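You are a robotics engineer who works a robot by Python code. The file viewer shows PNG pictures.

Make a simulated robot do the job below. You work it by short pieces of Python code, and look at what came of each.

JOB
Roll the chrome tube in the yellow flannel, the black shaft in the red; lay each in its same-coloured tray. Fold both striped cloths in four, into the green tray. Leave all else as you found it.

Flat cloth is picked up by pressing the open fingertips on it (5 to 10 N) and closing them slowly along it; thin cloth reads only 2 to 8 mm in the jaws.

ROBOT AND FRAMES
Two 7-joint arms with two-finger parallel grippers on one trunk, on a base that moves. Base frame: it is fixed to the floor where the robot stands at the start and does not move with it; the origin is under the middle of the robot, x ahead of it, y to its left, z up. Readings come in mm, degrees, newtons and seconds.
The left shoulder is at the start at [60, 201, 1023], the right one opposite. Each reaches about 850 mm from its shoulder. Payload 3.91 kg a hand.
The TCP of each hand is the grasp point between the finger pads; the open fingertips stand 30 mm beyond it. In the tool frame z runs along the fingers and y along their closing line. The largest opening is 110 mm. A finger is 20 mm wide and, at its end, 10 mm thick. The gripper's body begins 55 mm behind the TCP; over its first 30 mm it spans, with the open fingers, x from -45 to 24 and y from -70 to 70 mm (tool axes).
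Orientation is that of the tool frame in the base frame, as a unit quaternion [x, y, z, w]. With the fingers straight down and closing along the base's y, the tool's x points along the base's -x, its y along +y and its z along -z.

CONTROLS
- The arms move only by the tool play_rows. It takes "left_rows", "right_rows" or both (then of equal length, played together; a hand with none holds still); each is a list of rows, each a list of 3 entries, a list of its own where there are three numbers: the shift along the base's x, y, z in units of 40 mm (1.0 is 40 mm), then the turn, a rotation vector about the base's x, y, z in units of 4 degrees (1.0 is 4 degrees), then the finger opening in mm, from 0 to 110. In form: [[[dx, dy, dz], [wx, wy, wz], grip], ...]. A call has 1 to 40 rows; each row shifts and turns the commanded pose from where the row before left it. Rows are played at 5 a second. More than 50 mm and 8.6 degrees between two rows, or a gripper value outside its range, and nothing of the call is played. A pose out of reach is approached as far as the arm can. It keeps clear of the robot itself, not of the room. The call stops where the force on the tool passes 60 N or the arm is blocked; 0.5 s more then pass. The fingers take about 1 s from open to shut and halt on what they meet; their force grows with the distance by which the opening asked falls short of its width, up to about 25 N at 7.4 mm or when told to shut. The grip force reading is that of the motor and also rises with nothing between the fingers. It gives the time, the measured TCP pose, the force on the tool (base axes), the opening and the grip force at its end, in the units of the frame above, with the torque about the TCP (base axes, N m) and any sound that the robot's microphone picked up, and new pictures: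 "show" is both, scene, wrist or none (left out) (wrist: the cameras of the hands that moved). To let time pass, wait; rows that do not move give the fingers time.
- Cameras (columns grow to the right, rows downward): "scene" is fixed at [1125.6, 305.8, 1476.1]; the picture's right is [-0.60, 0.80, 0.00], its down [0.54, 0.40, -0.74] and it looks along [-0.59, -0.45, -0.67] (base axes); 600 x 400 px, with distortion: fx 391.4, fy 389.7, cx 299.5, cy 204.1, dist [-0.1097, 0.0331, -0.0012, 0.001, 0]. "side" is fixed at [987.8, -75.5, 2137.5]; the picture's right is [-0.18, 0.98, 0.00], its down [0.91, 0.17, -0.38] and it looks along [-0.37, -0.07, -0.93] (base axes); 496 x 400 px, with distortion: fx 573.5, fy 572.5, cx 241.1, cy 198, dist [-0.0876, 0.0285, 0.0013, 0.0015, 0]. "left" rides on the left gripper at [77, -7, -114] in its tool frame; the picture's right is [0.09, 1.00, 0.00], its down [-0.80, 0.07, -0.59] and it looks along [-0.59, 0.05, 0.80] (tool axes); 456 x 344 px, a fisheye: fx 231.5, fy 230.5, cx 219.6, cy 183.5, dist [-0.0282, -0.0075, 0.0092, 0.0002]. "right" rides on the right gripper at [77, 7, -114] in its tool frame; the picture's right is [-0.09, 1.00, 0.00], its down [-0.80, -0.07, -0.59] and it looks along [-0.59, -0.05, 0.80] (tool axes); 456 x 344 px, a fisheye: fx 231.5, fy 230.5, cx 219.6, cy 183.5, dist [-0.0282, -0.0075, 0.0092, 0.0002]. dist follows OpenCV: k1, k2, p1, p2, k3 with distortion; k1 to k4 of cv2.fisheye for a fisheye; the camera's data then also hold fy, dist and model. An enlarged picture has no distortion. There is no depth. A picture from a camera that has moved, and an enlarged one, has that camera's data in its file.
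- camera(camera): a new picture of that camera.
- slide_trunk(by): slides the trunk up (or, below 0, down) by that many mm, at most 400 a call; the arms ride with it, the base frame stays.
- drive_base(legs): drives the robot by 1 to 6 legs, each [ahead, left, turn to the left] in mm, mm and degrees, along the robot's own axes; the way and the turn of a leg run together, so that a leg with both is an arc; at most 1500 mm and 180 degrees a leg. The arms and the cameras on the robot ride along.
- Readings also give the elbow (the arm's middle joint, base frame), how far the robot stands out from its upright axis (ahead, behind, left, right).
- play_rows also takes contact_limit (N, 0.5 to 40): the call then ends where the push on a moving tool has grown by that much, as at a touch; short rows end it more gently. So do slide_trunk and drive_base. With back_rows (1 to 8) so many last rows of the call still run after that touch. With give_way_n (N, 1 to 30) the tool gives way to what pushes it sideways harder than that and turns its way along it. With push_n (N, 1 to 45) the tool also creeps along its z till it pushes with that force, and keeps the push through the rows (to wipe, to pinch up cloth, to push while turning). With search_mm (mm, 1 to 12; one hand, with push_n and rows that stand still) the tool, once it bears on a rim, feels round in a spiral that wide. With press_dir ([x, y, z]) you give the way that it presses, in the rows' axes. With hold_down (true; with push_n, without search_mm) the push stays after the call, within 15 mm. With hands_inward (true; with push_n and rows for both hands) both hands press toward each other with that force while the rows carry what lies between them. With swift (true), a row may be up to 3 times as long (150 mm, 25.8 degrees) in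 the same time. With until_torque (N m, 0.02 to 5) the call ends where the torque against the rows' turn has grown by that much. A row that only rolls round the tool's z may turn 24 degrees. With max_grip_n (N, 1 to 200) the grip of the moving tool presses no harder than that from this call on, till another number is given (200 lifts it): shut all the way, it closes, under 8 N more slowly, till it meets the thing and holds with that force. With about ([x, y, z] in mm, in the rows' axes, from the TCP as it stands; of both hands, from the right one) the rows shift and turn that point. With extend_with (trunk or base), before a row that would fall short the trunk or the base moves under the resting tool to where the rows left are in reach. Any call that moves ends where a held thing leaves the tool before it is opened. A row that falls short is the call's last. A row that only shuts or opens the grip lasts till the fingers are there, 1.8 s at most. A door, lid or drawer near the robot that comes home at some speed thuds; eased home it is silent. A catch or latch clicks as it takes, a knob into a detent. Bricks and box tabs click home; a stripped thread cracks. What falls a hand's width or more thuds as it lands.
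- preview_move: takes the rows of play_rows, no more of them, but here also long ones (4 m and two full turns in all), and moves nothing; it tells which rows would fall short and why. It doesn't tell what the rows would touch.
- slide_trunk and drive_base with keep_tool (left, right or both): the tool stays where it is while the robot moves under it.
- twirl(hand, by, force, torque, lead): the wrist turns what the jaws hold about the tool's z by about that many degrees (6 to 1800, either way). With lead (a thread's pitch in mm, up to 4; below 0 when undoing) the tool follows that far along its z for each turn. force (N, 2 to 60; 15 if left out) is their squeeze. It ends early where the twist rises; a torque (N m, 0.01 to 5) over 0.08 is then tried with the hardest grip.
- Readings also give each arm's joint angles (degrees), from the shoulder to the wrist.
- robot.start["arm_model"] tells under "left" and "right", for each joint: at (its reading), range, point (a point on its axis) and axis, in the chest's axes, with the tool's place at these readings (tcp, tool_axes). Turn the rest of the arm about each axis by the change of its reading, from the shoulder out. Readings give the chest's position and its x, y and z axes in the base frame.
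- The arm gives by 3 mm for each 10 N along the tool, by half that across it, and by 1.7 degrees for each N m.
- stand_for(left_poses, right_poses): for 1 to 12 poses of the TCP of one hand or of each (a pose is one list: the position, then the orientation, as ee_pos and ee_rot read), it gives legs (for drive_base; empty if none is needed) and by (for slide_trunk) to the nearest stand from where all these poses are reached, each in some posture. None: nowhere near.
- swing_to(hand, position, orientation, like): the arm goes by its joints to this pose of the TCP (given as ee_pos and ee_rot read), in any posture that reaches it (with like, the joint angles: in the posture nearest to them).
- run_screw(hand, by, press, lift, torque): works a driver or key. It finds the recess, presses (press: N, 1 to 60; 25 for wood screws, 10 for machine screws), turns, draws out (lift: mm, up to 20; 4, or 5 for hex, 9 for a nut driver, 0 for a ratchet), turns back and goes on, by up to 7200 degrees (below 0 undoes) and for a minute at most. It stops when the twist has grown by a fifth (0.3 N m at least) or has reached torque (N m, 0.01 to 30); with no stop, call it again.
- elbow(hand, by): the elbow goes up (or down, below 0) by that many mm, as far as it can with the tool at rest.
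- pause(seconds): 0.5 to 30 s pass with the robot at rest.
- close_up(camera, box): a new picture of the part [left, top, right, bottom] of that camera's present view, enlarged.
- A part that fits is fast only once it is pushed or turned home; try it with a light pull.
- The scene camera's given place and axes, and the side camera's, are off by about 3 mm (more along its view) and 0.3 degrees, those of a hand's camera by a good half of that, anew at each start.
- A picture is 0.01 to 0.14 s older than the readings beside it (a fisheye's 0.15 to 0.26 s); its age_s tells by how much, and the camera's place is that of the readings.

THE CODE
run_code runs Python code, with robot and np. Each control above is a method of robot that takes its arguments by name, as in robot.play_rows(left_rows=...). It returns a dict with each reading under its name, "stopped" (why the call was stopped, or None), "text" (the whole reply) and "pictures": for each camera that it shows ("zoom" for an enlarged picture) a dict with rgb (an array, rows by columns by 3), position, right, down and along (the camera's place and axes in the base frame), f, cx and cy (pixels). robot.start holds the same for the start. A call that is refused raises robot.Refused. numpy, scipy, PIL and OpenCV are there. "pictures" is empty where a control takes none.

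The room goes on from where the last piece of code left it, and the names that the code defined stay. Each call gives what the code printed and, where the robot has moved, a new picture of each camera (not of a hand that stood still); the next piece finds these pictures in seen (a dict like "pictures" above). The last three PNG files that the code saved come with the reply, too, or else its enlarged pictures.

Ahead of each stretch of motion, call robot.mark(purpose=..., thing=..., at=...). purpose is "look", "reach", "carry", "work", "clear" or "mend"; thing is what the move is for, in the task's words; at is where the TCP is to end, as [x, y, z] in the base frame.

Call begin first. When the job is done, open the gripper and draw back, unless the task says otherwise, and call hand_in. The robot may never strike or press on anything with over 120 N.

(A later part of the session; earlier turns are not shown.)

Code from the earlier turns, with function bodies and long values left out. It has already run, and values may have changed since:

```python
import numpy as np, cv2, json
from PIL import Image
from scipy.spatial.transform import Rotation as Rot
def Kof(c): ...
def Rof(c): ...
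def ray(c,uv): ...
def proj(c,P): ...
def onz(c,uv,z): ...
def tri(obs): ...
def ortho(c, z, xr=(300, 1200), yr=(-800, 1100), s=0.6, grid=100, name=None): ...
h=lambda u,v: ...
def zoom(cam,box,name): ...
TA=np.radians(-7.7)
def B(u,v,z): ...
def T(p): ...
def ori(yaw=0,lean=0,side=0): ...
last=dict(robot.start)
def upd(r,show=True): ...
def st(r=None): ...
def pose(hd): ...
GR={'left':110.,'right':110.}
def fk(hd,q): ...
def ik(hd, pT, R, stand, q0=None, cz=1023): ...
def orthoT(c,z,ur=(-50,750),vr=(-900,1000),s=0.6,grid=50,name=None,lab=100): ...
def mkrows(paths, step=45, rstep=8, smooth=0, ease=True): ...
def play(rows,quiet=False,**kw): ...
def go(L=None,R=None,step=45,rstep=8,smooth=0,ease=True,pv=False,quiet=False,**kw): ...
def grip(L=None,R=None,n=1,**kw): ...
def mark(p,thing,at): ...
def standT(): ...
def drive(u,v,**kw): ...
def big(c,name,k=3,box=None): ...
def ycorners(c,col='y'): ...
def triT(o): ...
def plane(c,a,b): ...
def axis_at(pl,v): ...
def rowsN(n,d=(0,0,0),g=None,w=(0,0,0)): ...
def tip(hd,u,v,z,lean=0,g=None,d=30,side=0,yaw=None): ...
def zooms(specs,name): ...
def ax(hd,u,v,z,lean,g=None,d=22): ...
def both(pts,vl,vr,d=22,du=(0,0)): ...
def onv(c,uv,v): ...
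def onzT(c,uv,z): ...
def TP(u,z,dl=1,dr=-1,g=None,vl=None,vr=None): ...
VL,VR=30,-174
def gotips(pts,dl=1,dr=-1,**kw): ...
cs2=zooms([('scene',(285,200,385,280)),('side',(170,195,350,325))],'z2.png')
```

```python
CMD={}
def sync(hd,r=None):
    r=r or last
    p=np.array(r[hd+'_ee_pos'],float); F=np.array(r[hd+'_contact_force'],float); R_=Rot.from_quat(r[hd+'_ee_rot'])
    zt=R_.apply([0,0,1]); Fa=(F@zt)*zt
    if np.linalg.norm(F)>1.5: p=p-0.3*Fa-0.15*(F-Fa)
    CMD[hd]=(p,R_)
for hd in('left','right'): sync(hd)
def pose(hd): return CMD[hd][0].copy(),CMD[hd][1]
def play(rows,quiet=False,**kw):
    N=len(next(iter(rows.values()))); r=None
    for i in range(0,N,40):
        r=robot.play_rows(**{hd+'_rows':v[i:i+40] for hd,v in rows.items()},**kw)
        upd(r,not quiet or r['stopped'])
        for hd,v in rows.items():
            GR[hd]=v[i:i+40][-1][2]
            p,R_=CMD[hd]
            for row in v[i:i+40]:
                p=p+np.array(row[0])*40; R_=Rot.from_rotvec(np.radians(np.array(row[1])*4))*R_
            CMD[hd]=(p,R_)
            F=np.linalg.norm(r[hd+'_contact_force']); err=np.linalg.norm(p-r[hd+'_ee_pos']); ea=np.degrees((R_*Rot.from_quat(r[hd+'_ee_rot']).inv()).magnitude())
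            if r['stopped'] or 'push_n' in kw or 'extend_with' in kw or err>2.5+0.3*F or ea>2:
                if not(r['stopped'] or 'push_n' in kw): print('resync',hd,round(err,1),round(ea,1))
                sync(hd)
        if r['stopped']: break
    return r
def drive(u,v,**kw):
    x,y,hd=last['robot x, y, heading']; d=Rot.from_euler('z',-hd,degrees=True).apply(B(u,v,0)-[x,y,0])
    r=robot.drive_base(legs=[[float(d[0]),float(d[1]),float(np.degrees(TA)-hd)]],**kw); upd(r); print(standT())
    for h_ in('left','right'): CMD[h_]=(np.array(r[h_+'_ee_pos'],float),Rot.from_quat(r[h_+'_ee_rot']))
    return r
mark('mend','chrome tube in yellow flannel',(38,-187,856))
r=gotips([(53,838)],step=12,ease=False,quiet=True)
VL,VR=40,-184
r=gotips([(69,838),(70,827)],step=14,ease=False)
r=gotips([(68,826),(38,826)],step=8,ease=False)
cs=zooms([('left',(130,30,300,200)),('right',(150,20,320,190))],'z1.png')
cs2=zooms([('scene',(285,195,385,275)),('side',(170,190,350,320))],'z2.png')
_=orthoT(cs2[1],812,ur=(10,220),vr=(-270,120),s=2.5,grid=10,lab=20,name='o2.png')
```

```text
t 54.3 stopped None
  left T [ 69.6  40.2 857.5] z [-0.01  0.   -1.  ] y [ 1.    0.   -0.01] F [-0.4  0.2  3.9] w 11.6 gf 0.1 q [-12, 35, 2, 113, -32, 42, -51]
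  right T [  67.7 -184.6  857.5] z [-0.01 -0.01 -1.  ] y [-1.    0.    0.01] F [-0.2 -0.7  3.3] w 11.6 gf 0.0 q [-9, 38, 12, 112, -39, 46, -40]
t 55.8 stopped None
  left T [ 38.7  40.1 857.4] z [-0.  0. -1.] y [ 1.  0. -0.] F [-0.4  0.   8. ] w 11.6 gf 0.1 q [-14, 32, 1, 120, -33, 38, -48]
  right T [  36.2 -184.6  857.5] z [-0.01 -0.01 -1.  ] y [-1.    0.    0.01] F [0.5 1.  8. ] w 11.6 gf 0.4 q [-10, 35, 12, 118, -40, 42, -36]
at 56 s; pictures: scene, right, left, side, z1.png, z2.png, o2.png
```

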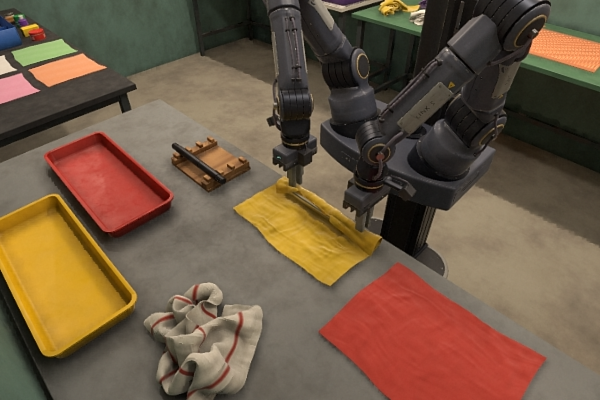

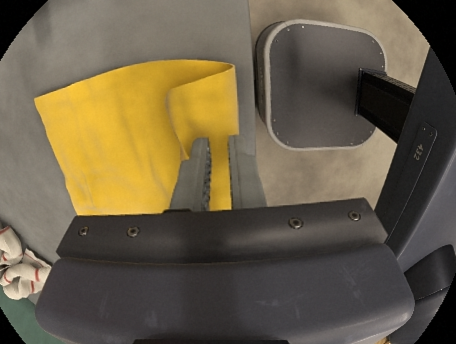

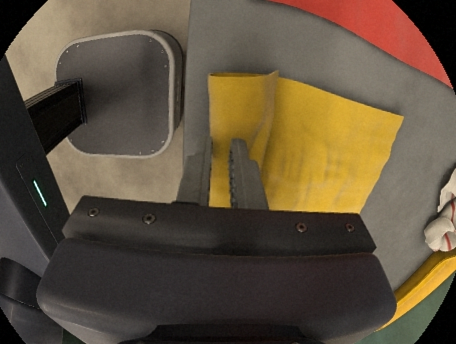

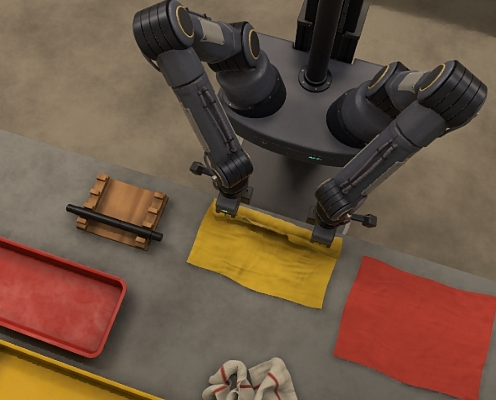

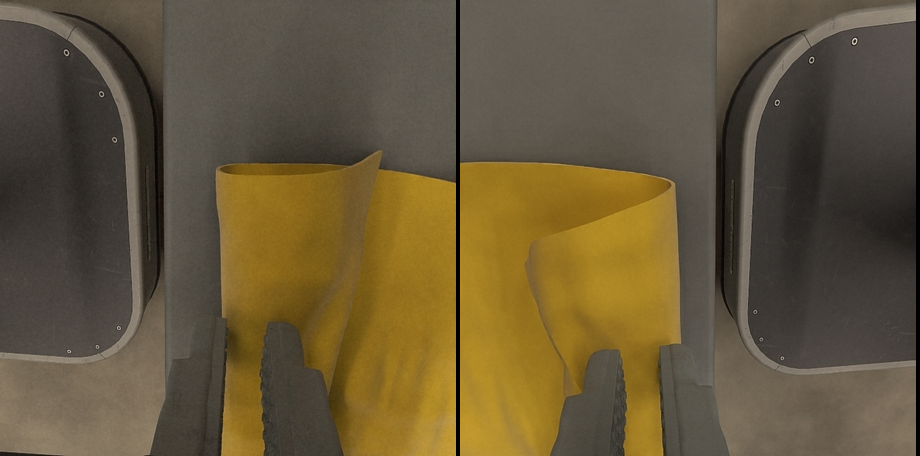

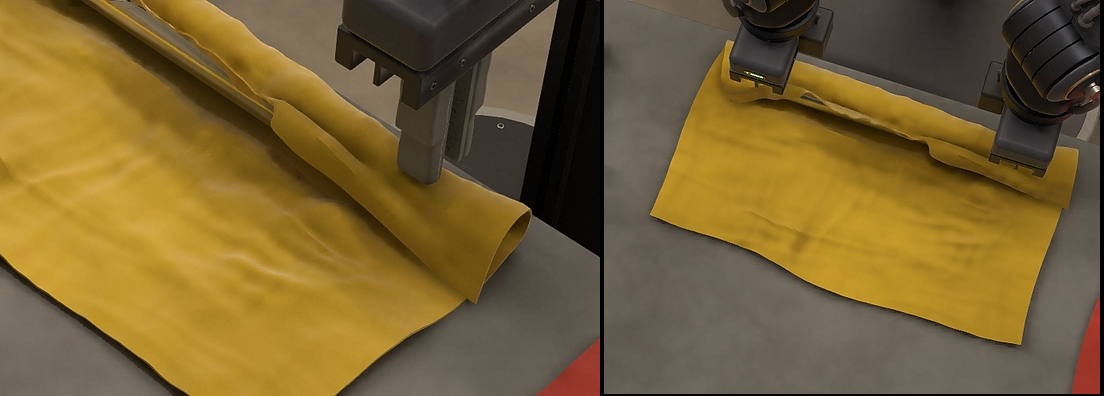

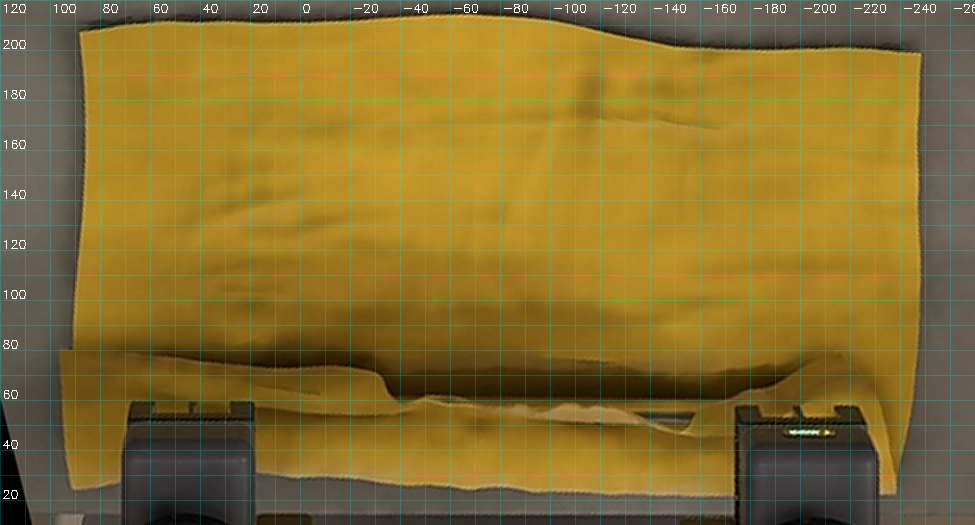

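```python
mark('work','chrome tube in yellow flannel',(49,-184,836))
r=gotips([(39,838,20),(48,842,46)],step=10,ease=False,quiet=True)
r=go(**both([(48,830,0,46),(48,814.5,0,46)],VL,VR,du=(1,-1.5)),step=10,ease=False)
r=grip(L=0,R=0)
r=go(**both([(49,821,15),(50,824,40)],VL,VR,du=(1,-1)),step=10,rstep=7)
cs=zooms([('left',(130,30,300,200)),('right',(150,20,320,190))],'z1.png')
cs2=zooms([('scene',(285,195,385,275)),('side',(170,190,350,320))],'z2.png')
```

```text
t 58.0 stopped None
  left T [ 47.6  40.4 836. ] z [-0.  0. -1.] y [ 1.  0. -0.] F [-0.   0.3  0.6] w 45.6 gf 0.0 q [-13, 36, 0, 118, -35, 36, -47]
  right T [  45.3 -185.5  835.6] z [-0.01  0.   -1.  ] y [-1.    0.    0.01] F [-0.2 -0.   0.3] w 45.6 gf 0.0 q [-10, 39, 10, 117, -42, 40, -36]
t 59.3 stopped None
  left T [ 47.8  40.2 835.9] z [-0.01 -0.   -1.  ] y [ 1.   -0.   -0.01] F [-0.4 -1.7  2. ] w 27.9 gf 24.4 q [-13, 36, 0, 118, -35, 36, -47]
  right T [  44.9 -184.6  835.6] z [-0.01 -0.   -1.  ] y [-1.    0.    0.01] F [0.9 0.8 2. ] w 27.5 gf 23.7 q [-10, 39, 10, 117, -42, 40, -35]
t 61.1 stopped None
  left T [ 64.2  40.  839.9] z [-0.65 -0.   -0.76] y [ 0.76 -0.   -0.65] F [0.  1.4 1.2] w 27.9 gf 25.4 q [-2, 56, 7, 85, -15, 84, -66]
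  right T [  62.1 -184.7  839.8] z [-0.65 -0.   -0.76] y [-0.76 -0.    0.65] F [0.7 0.8 0.6] w 27.5 gf 24.0 q [0, 59, 17, 84, -19, 85, -58]
at 61 s; pictures: scene, right, left, side, z1.png, z2.png
```

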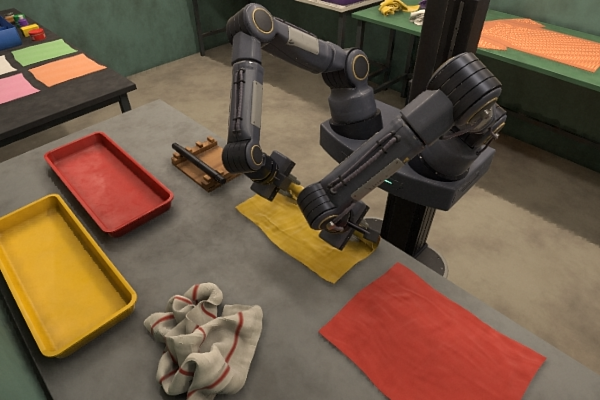

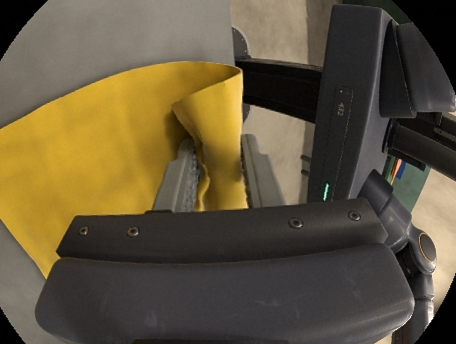

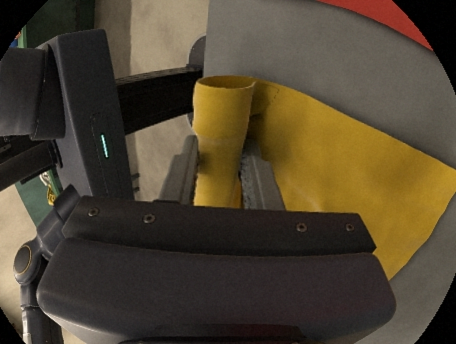

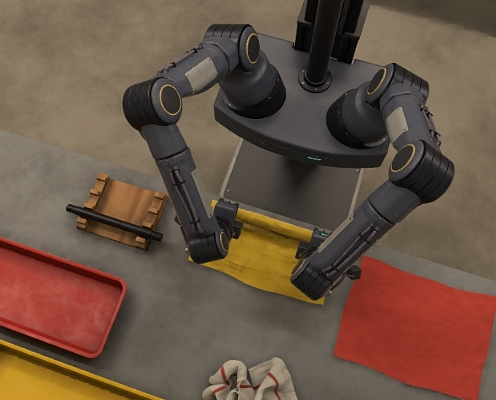

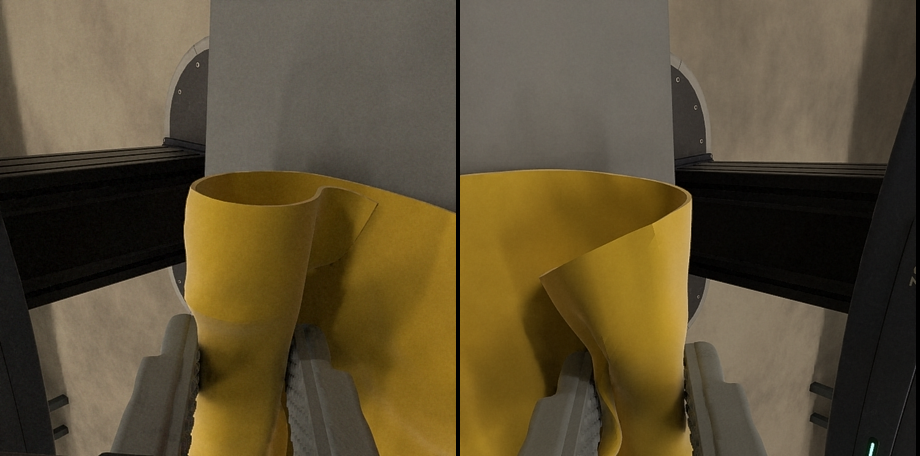

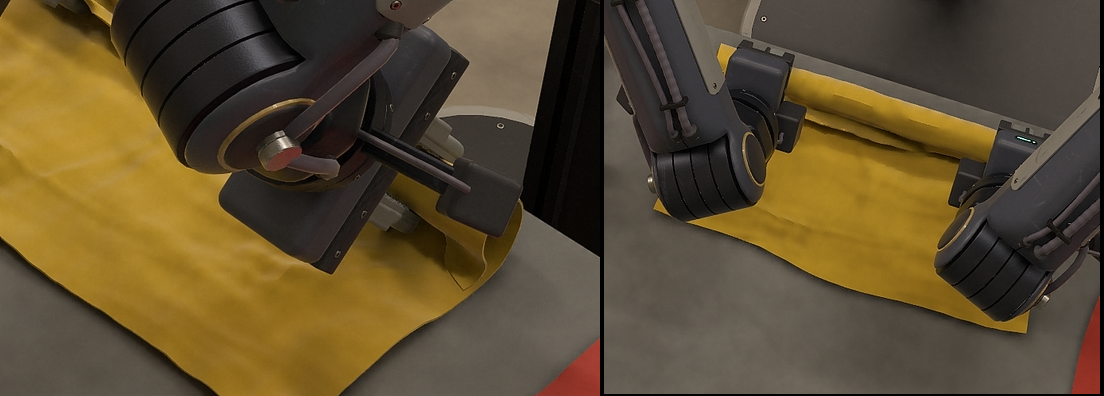

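```python
mark('work','chrome tube in yellow flannel',(40,-184,857))
r=go(**both([(51,820,28),(51,816.5,16)],VL,VR,du=(1,-1)),step=10,rstep=7,ease=False,quiet=True)
r=go(**both([(52,816.5,16,32),(54,818,14,37),(56,828,8,38),(52,846,0,36),(42,846,0,12)],VL,VR,du=(1,-1)),step=[1.1,2.6,11,19,11],rstep=9,ease=False)
cs=zooms([('left',(130,30,300,200)),('right',(150,20,320,190))],'z1.png')
cs2=zooms([('scene',(285,195,385,275)),('side',(170,190,350,320))],'z2.png')
_=orthoT(cs2[1],812,ur=(10,220),vr=(-270,120),s=2.5,grid=10,lab=20,name='o2.png')
```

```text
t 63.9 stopped None
  left T [ 42.   41.2 866.9] z [-0.01 -0.   -1.  ] y [ 1.   -0.   -0.01] F [-0.   0.1  0.4] w 11.9 gf 0.1 q [-12, 31, 3, 119, -32, 41, -49]
  right T [  39.6 -184.7  867.2] z [-0.01 -0.   -1.  ] y [-1.   -0.    0.01] F [0.  0.  0.1] w 11.6 gf 0.0 q [-10, 34, 12, 117, -38, 44, -38]
at 64 s; pictures: scene, right, left, side, z1.png, z2.png, o2.png
```

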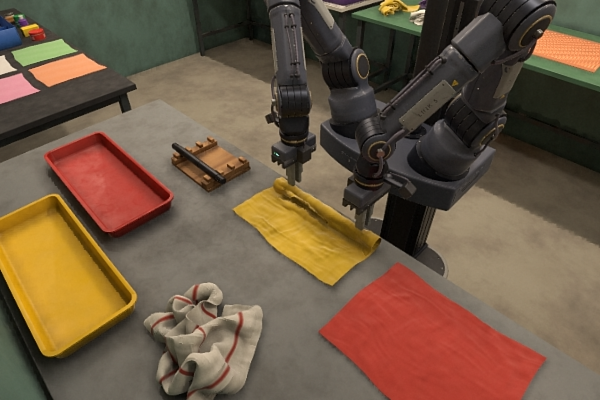

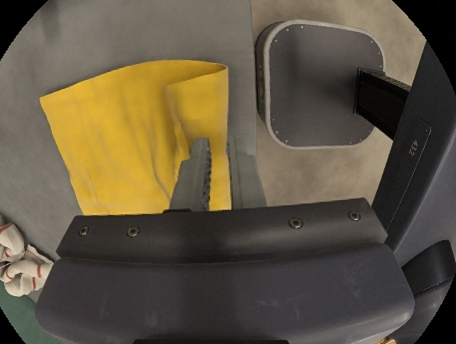

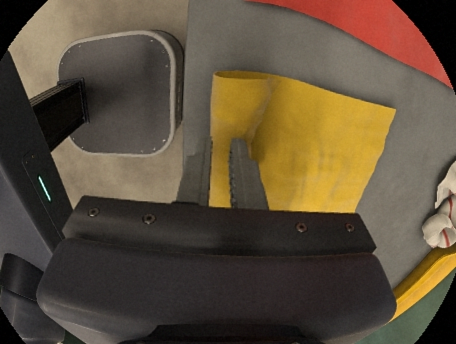

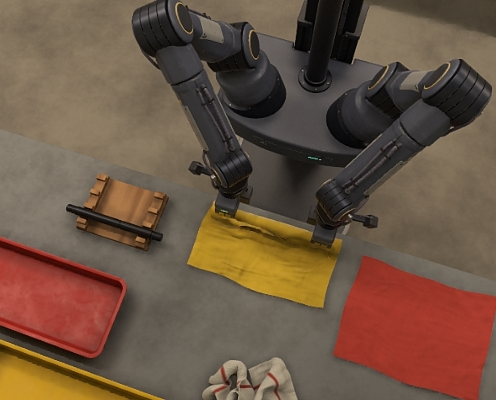

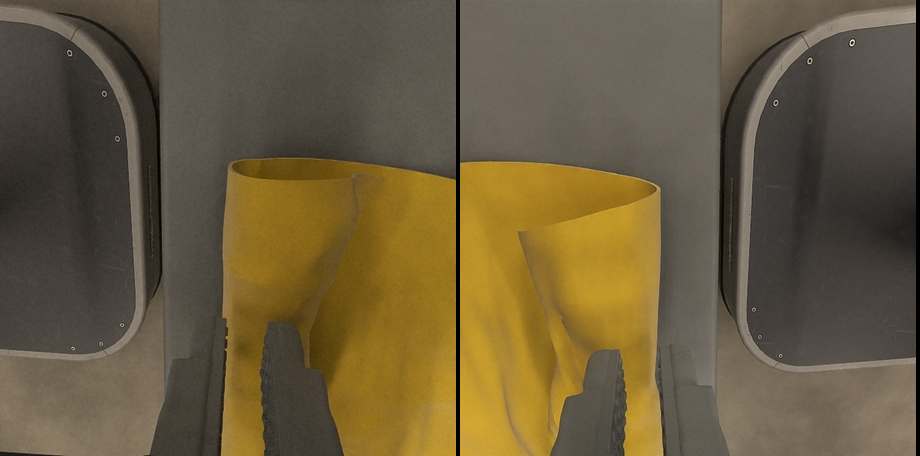

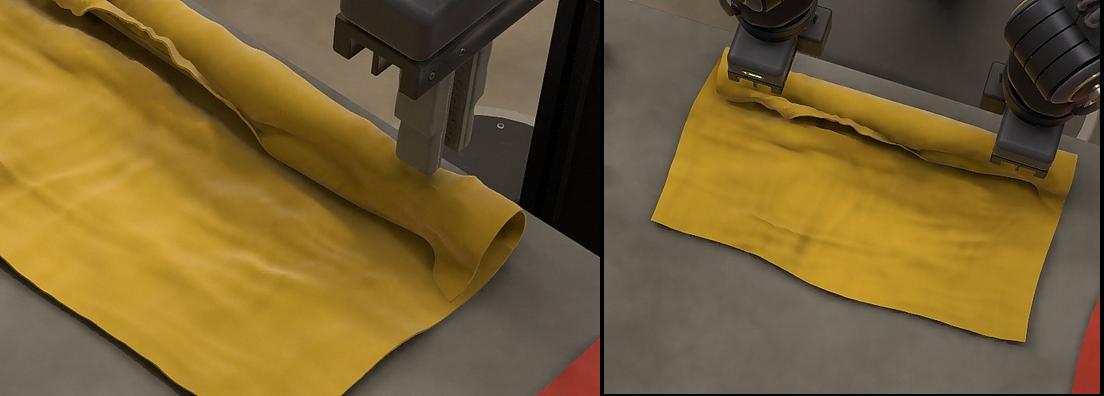

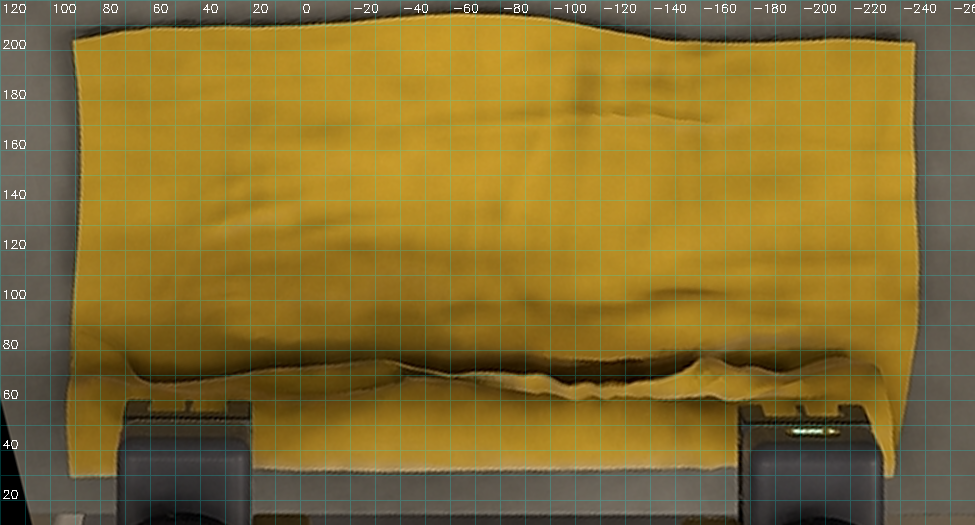

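```python
mark('work','chrome tube in yellow flannel',(88,-184,857))
r=gotips([(40,827),(43,826),(88,826)],dl=1,dr=0,step=[11,8,10],ease=False)
cs=zooms([('left',(130,30,300,200)),('right',(150,20,320,190))],'z1.png')
cs2=zooms([('scene',(275,195,385,283)),('side',(170,190,350,320))],'z2.png')
_=orthoT(cs2[1],812,ur=(10,220),vr=(-270,120),s=2.5,grid=10,lab=20,name='o2.png')
```

```text
t 65.5 stopped None
  left T [ 87.8  40.1 858.2] z [-0.01 -0.   -1.  ] y [ 1.   -0.01 -0.01] F [ 0.2  1.5 10.1] w 11.9 gf 0.0 q [-10, 37, 3, 109, -32, 44, -53]
  right T [  86.3 -184.5  857.8] z [-0.01 -0.01 -1.  ] y [-1.   -0.01  0.01] F [-1.4 -1.8  9.1] w 11.9 gf 0.4 q [-8, 40, 12, 108, -38, 47, -42]
at 66 s; pictures: scene, right, left, side, z1.png, z2.png, o2.png
```

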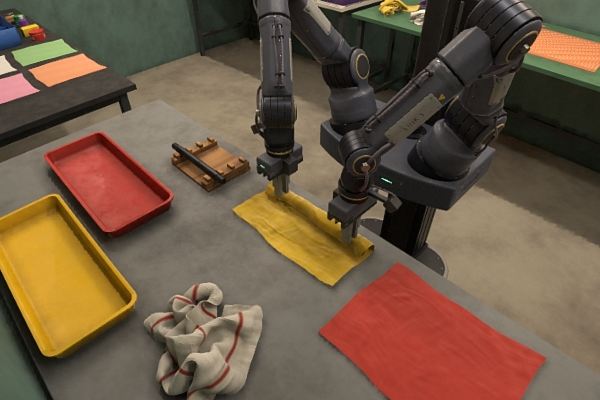

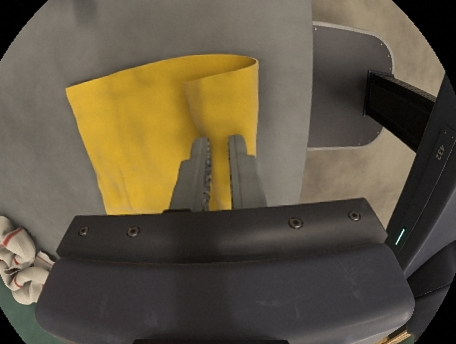

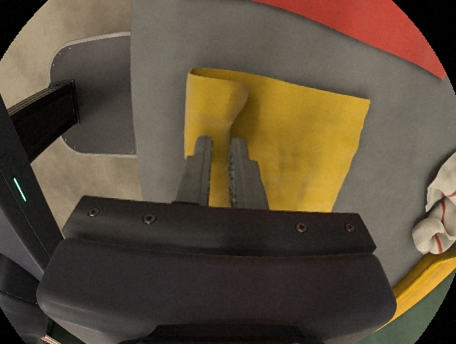

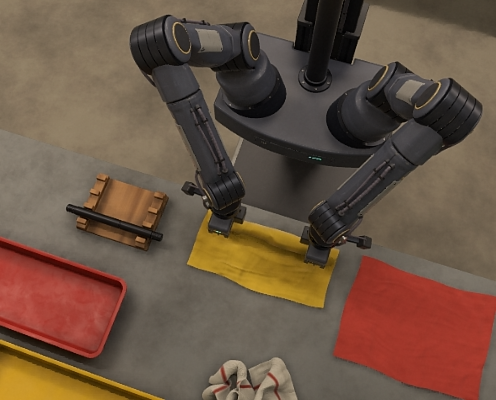

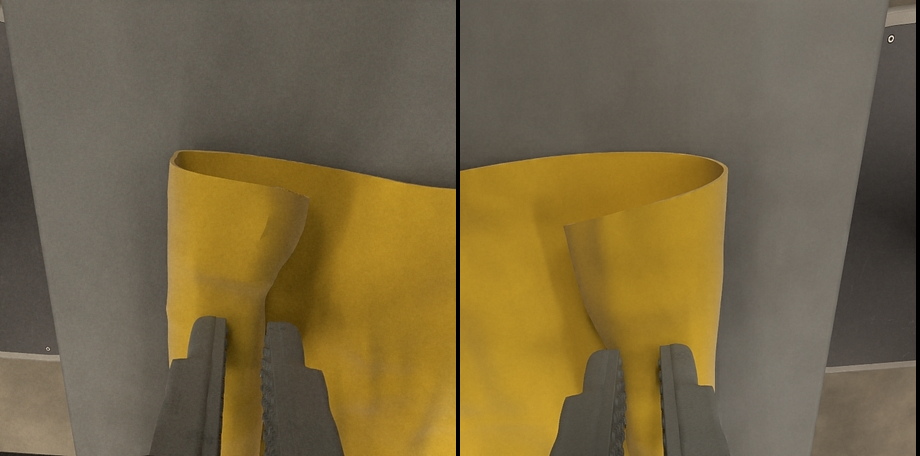

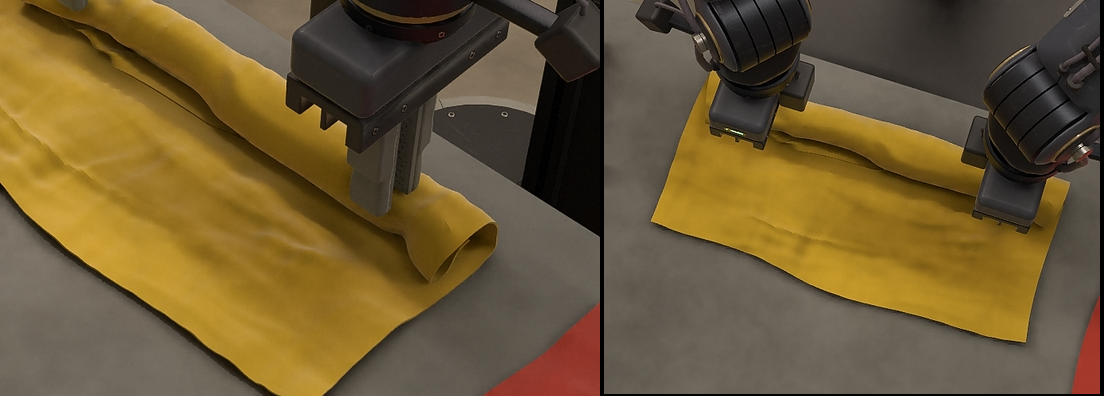

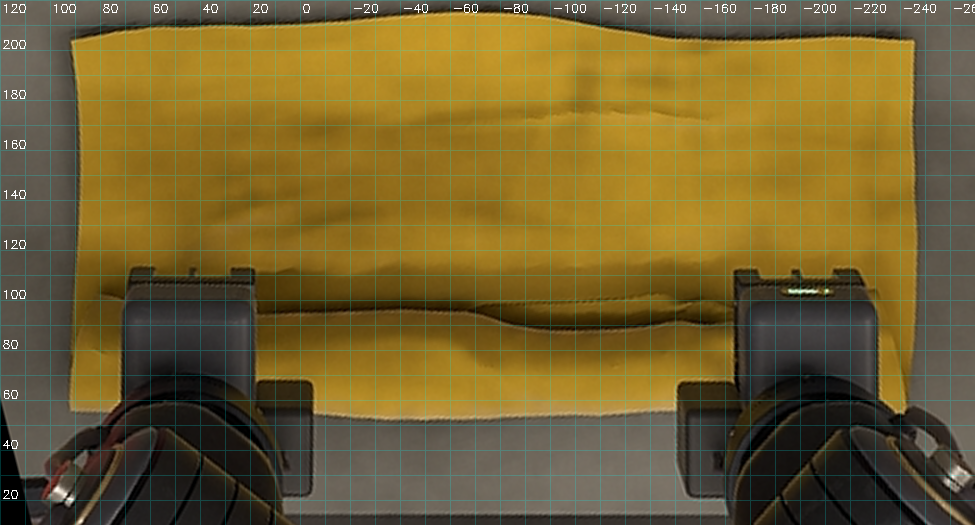

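```python
def strokes(ut,zs,adv=26,dl=1,dr=0,g=14):
    # ut: tube's present u, hand is at ut+13 pressing
    pts=[];stp=[]
    for z in zs:
        pts+=[(ut+13,z+9,g),(ut-11,z+9,g),(ut-13,z,g),(ut-13+2*adv,z,g)]; stp+=[9,24,9.3,13]
        ut+=adv
    return gotips(pts,dl=dl,dr=dr,step=stp,ease=False),ut
mark('work','chrome tube in yellow flannel',(140,-184,857))
r,ut=strokes(75,[826.8,827.3],dl=1,dr=1,g=15)
cs=zooms([('left',(130,30,300,200)),('right',(150,20,320,190))],'z1.png')
cs2=zooms([('scene',(265,205,375,293)),('side',(170,200,350,330))],'z2.png')
_=orthoT(cs2[1],812,ur=(50,240),vr=(-270,120),s=2.5,grid=10,lab=20,name='o2.png')
```

```text
t 69.0 stopped None
  left T [139.6  40.4 855.7] z [-0.01  0.01 -1.  ] y [ 1.   -0.01 -0.01] F [-0.1 -0.2  0. ] w 15.0 gf 0.1 q [-8, 42, 4, 98, -31, 48, -57]
  right T [ 139.3 -184.5  855.6] z [-0.01 -0.   -1.  ] y [-1.   -0.    0.01] F [-0.4 -0.4  0.2] w 15.0 gf 0.0 q [-6, 45, 12, 96, -37, 52, -48]
at 69 s; pictures: scene, right, left, side, z1.png, z2.png, o2.png
```

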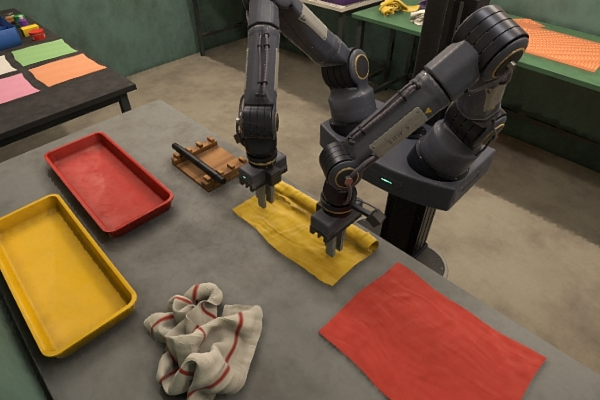

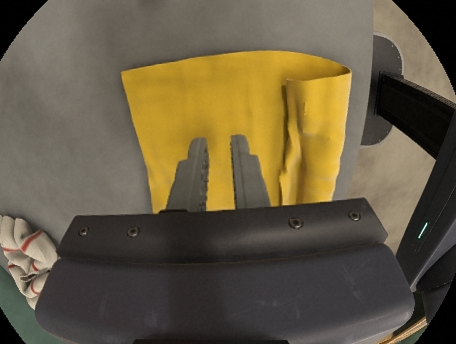

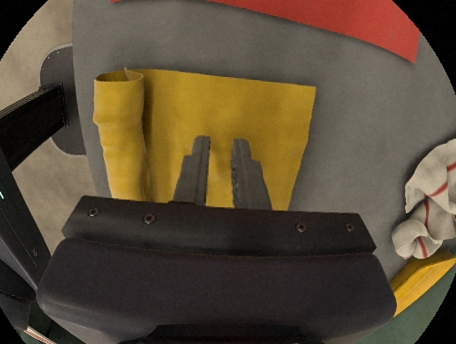

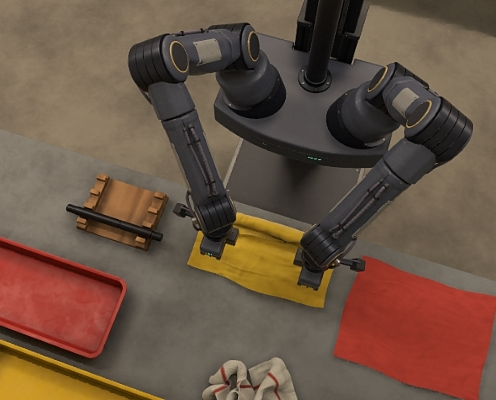

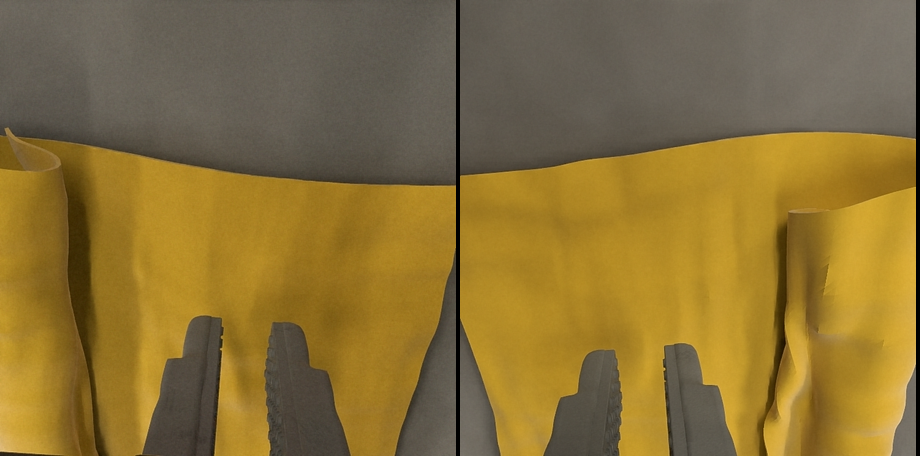

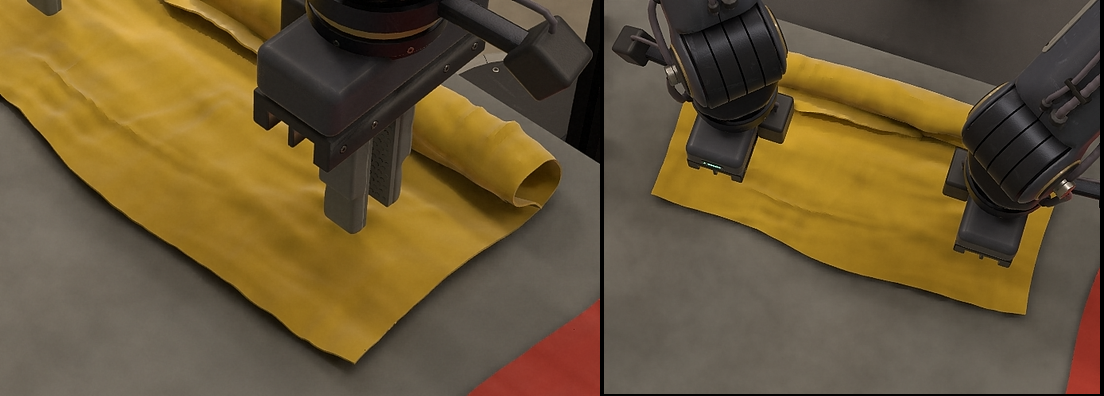

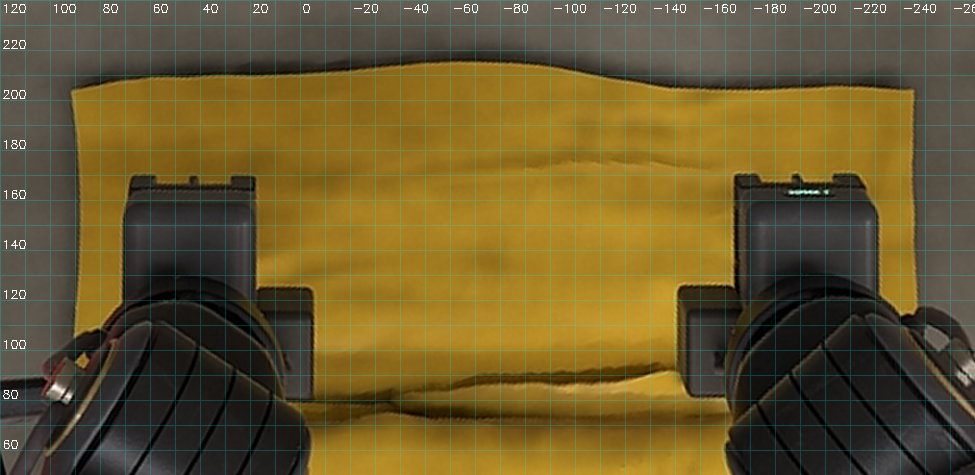

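```python
def handortho(z,ur,s=2.5,name='o.png',dv=80):
    a=orthoT(seen['left'],z,ur=ur,vr=(VL-dv,VL+dv),s=s,grid=10,lab=20)
    b=orthoT(seen['right'],z,ur=ur,vr=(VR-dv,VR+dv),s=s,grid=10,lab=20)
    Image.fromarray(np.hstack([a,b])).save(name)
handortho(815,(0,160),s=3)
```

```text
at 69 s; pictures: o.png
```

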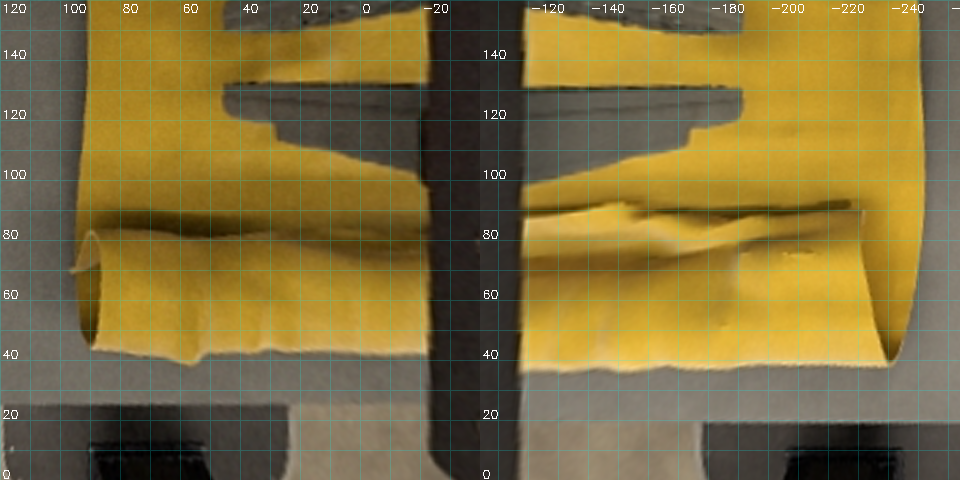

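```python
mark('mend','chrome tube in yellow flannel',(98,-184,857))
r=gotips([(120,842,12),(52,842,12),(48,827.5),(98,827.5)],dl=1.5,dr=-1.5,step=[25,35,15,11],ease=False)
def stepback(hd,back,dz=0.0,lift=9):
    p=T(CMD[hd][0])
    w=[(p+[-1,0,lift],),(p+[-back+1,0,lift],),(p+[-back,0,dz],)]
    return go(**{'L' if hd=='left' else 'R':w},step=[10,26,10],ease=False,quiet=True)
def fwd(d,dl=0,dr=0,step=12.6):
    return go(L=[(T(CMD['left'][0])+[d+dl,0,0],)],R=[(T(CMD['right'][0])+[d+dr,0,0],)],step=step,ease=False)
cs2=zooms([('scene',(265,205,375,293)),('side',(170,200,350,330))],'z2.png')
```

```text
t 71.1 stopped None
  left T [ 98.   40.7 858.6] z [-0.01  0.   -1.  ] y [ 1.   -0.01 -0.01] F [-0.3 -1.   5.4] w 11.9 gf 0.3 q [-9, 38, 4, 107, -32, 45, -53]
  right T [  95.1 -184.6  858.4] z [-0.02  0.   -1.  ] y [-1.   -0.    0.02] F [-0.8  0.6  5.7] w 11.9 gf 0.1 q [-7, 41, 13, 106, -38, 48, -43]
at 71 s; pictures: scene, right, left, side, z2.png
```

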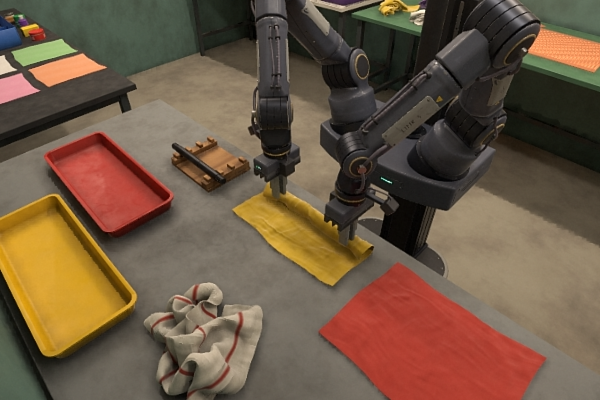

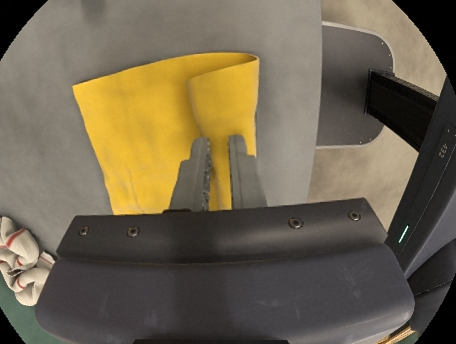

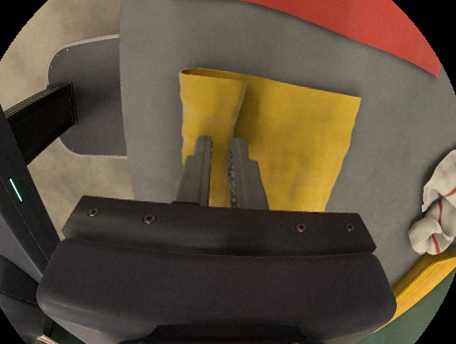

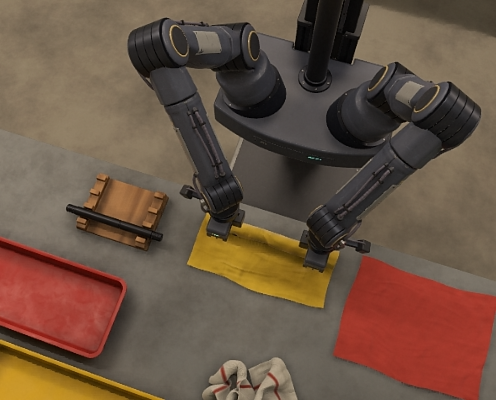

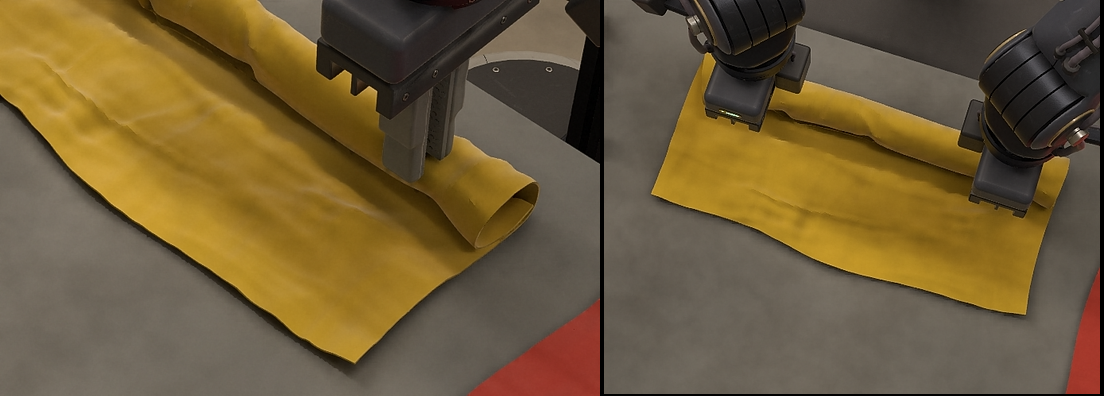

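```python
def cycle(n=1,back=24,travel=48,dz=0.3,lift=9,**kw):
    pl=T(CMD['left'][0]);pr=T(CMD['right'][0]);Lw=[];Rw=[];stp=[]
    for i in range(n):
        for w in([-1,0,lift],[-back+1,0,lift],[-back,0,dz]): Lw.append((pl+w,));Rw.append((pr.copy(),))
        pl=pl+[-back,0,dz]
        for w in([-1,0,lift],[-back+1,0,lift],[-back,0,dz]): Rw.append((pr+w,));Lw.append((pl.copy(),))
        pr=pr+[-back,0,dz]
        pl=pl+[travel,0,0];pr=pr+[travel,0,0];Lw.append((pl.copy(),));Rw.append((pr.copy(),))
        a=np.hypot(1,lift)+1e-6;b=np.hypot(1,lift-dz)+1e-6
        stp+=[a,back-2+1e-6,b]*2+[travel/4+1e-6]
    return go(L=Lw,R=Rw,step=stp,ease=False,**kw)
mark('work','chrome tube in yellow flannel',(120,-184,858))
r=cycle(1)
cs2=zooms([('scene',(260,210,370,298)),('side',(170,200,350,330))],'z2.png')
handortho(815,(50,230),s=2.5)
```

```text
t 73.5 stopped None
  left T [122.5  40.5 857.8] z [-0.01  0.01 -1.  ] y [ 1.   -0.   -0.01] F [0.2 0.  4.7] w 11.9 gf 0.1 q [-8, 40, 4, 102, -31, 47, -55]
  right T [ 119.7 -184.3  858.5] z [-0.02 -0.   -1.  ] y [-1.   -0.    0.02] F [ 0.6 -0.2  5.5] w 11.6 gf 0.1 q [-6, 43, 13, 101, -38, 51, -46]
at 74 s; pictures: scene, right, left, side, z2.png, o.png
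```

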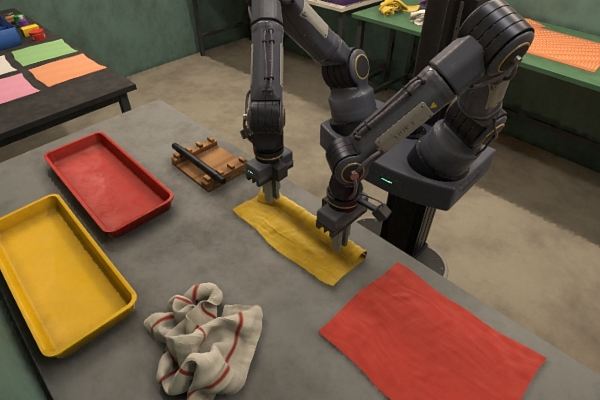

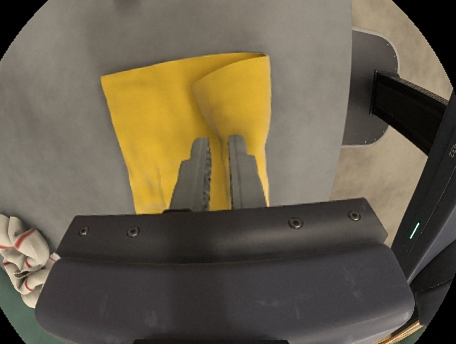

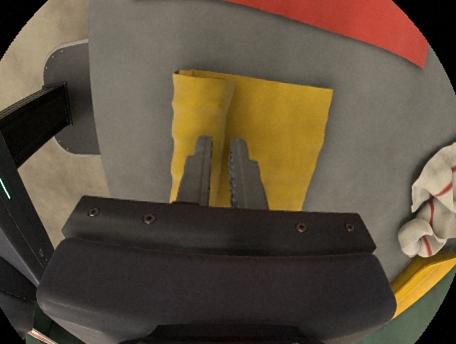

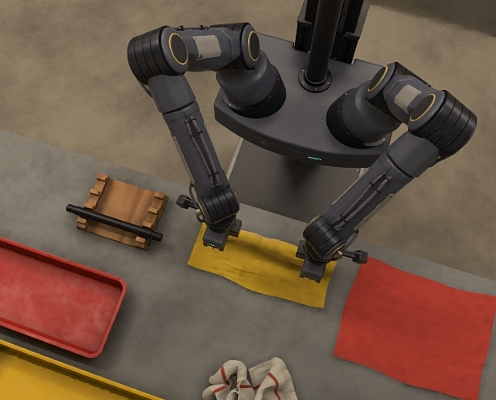

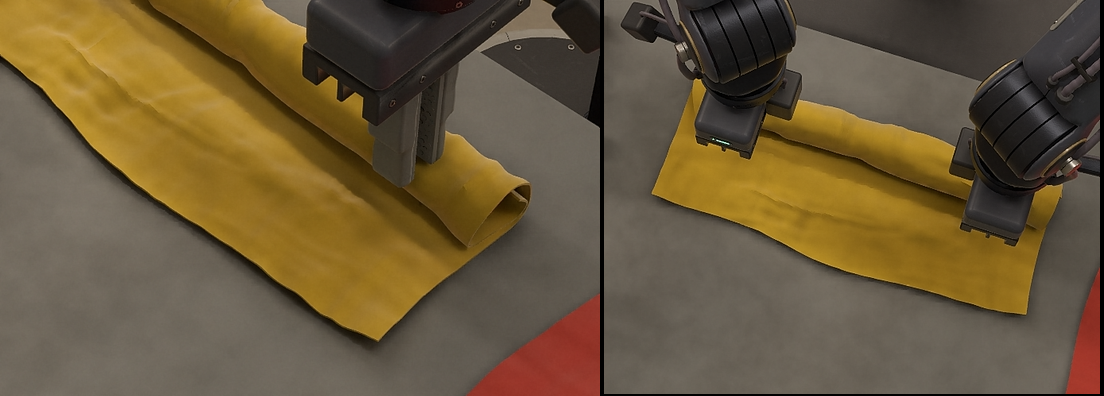

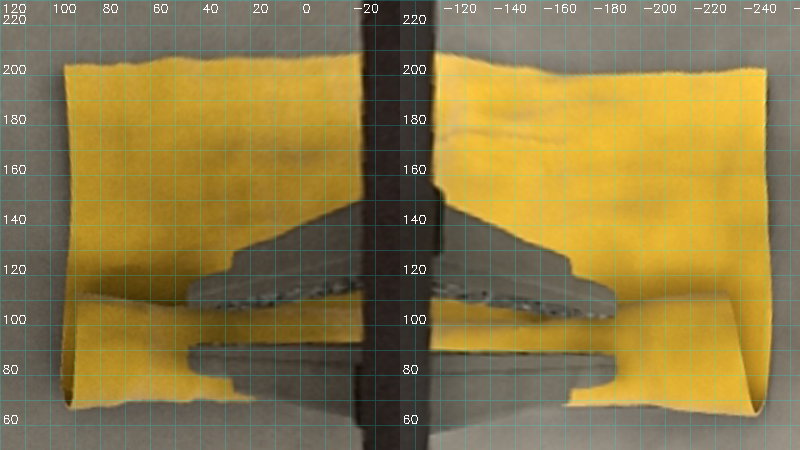

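```python
def cam(n): return robot.camera(camera=n)['pictures'][n]
def handortho(z,ur,s=2.5,name='o.png',dv=80):
    a=orthoT(cam('left'),z,ur=ur,vr=(VL-dv,VL+dv),s=s,grid=10,lab=20)
    b=orthoT(cam('right'),z,ur=ur,vr=(VR-dv,VR+dv),s=s,grid=10,lab=20)
    Image.fromarray(np.hstack([a,b])).save(name)
handortho(815,(50,230),s=3)
```

```text
at 74 s; pictures: o.png
```

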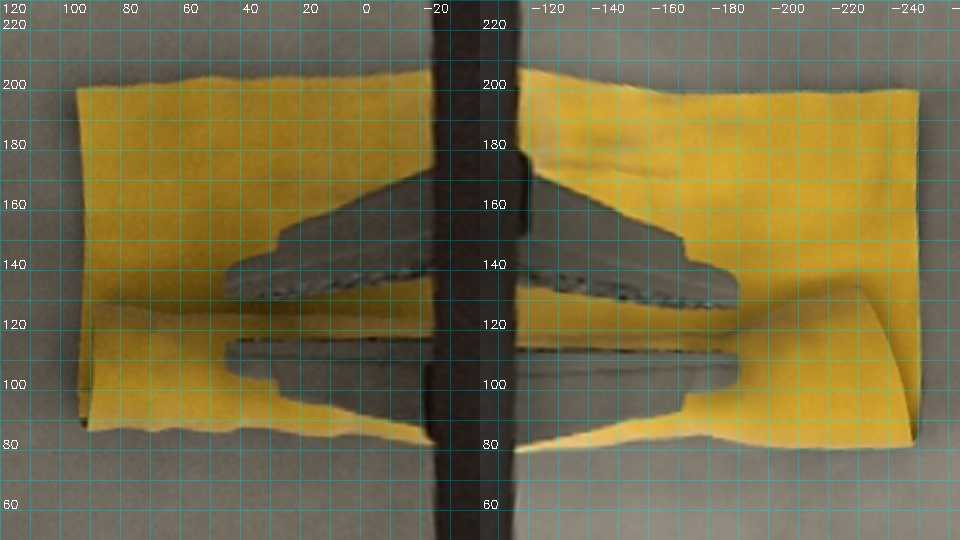

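```python
mark('work','chrome tube in yellow flannel',(160,-184,858))
r=cycle(2,back=27,travel=47,dz=0.2)
cs2=zooms([('scene',(250,215,360,303)),('side',(170,210,350,340))],'z2.png')
handortho(815,(80,240),s=3)
```

```text
t 78.2 stopped None
  left T [161.8  39.9 858.7] z [-0.01  0.01 -1.  ] y [ 1.   -0.01 -0.01] F [-0.6 -0.4  4.6] w 11.9 gf 0.2 q [-7, 44, 5, 93, -30, 52, -58]
  right T [ 158.8 -184.8  859.2] z [-0.01 -0.   -1.  ] y [-1.    0.    0.01] F [ 0.5 -0.6  6. ] w 11.9 gf 0.0 q [-5, 47, 14, 92, -36, 55, -50]
at 78 s; pictures: scene, right, left, side, z2.png, o.png
```

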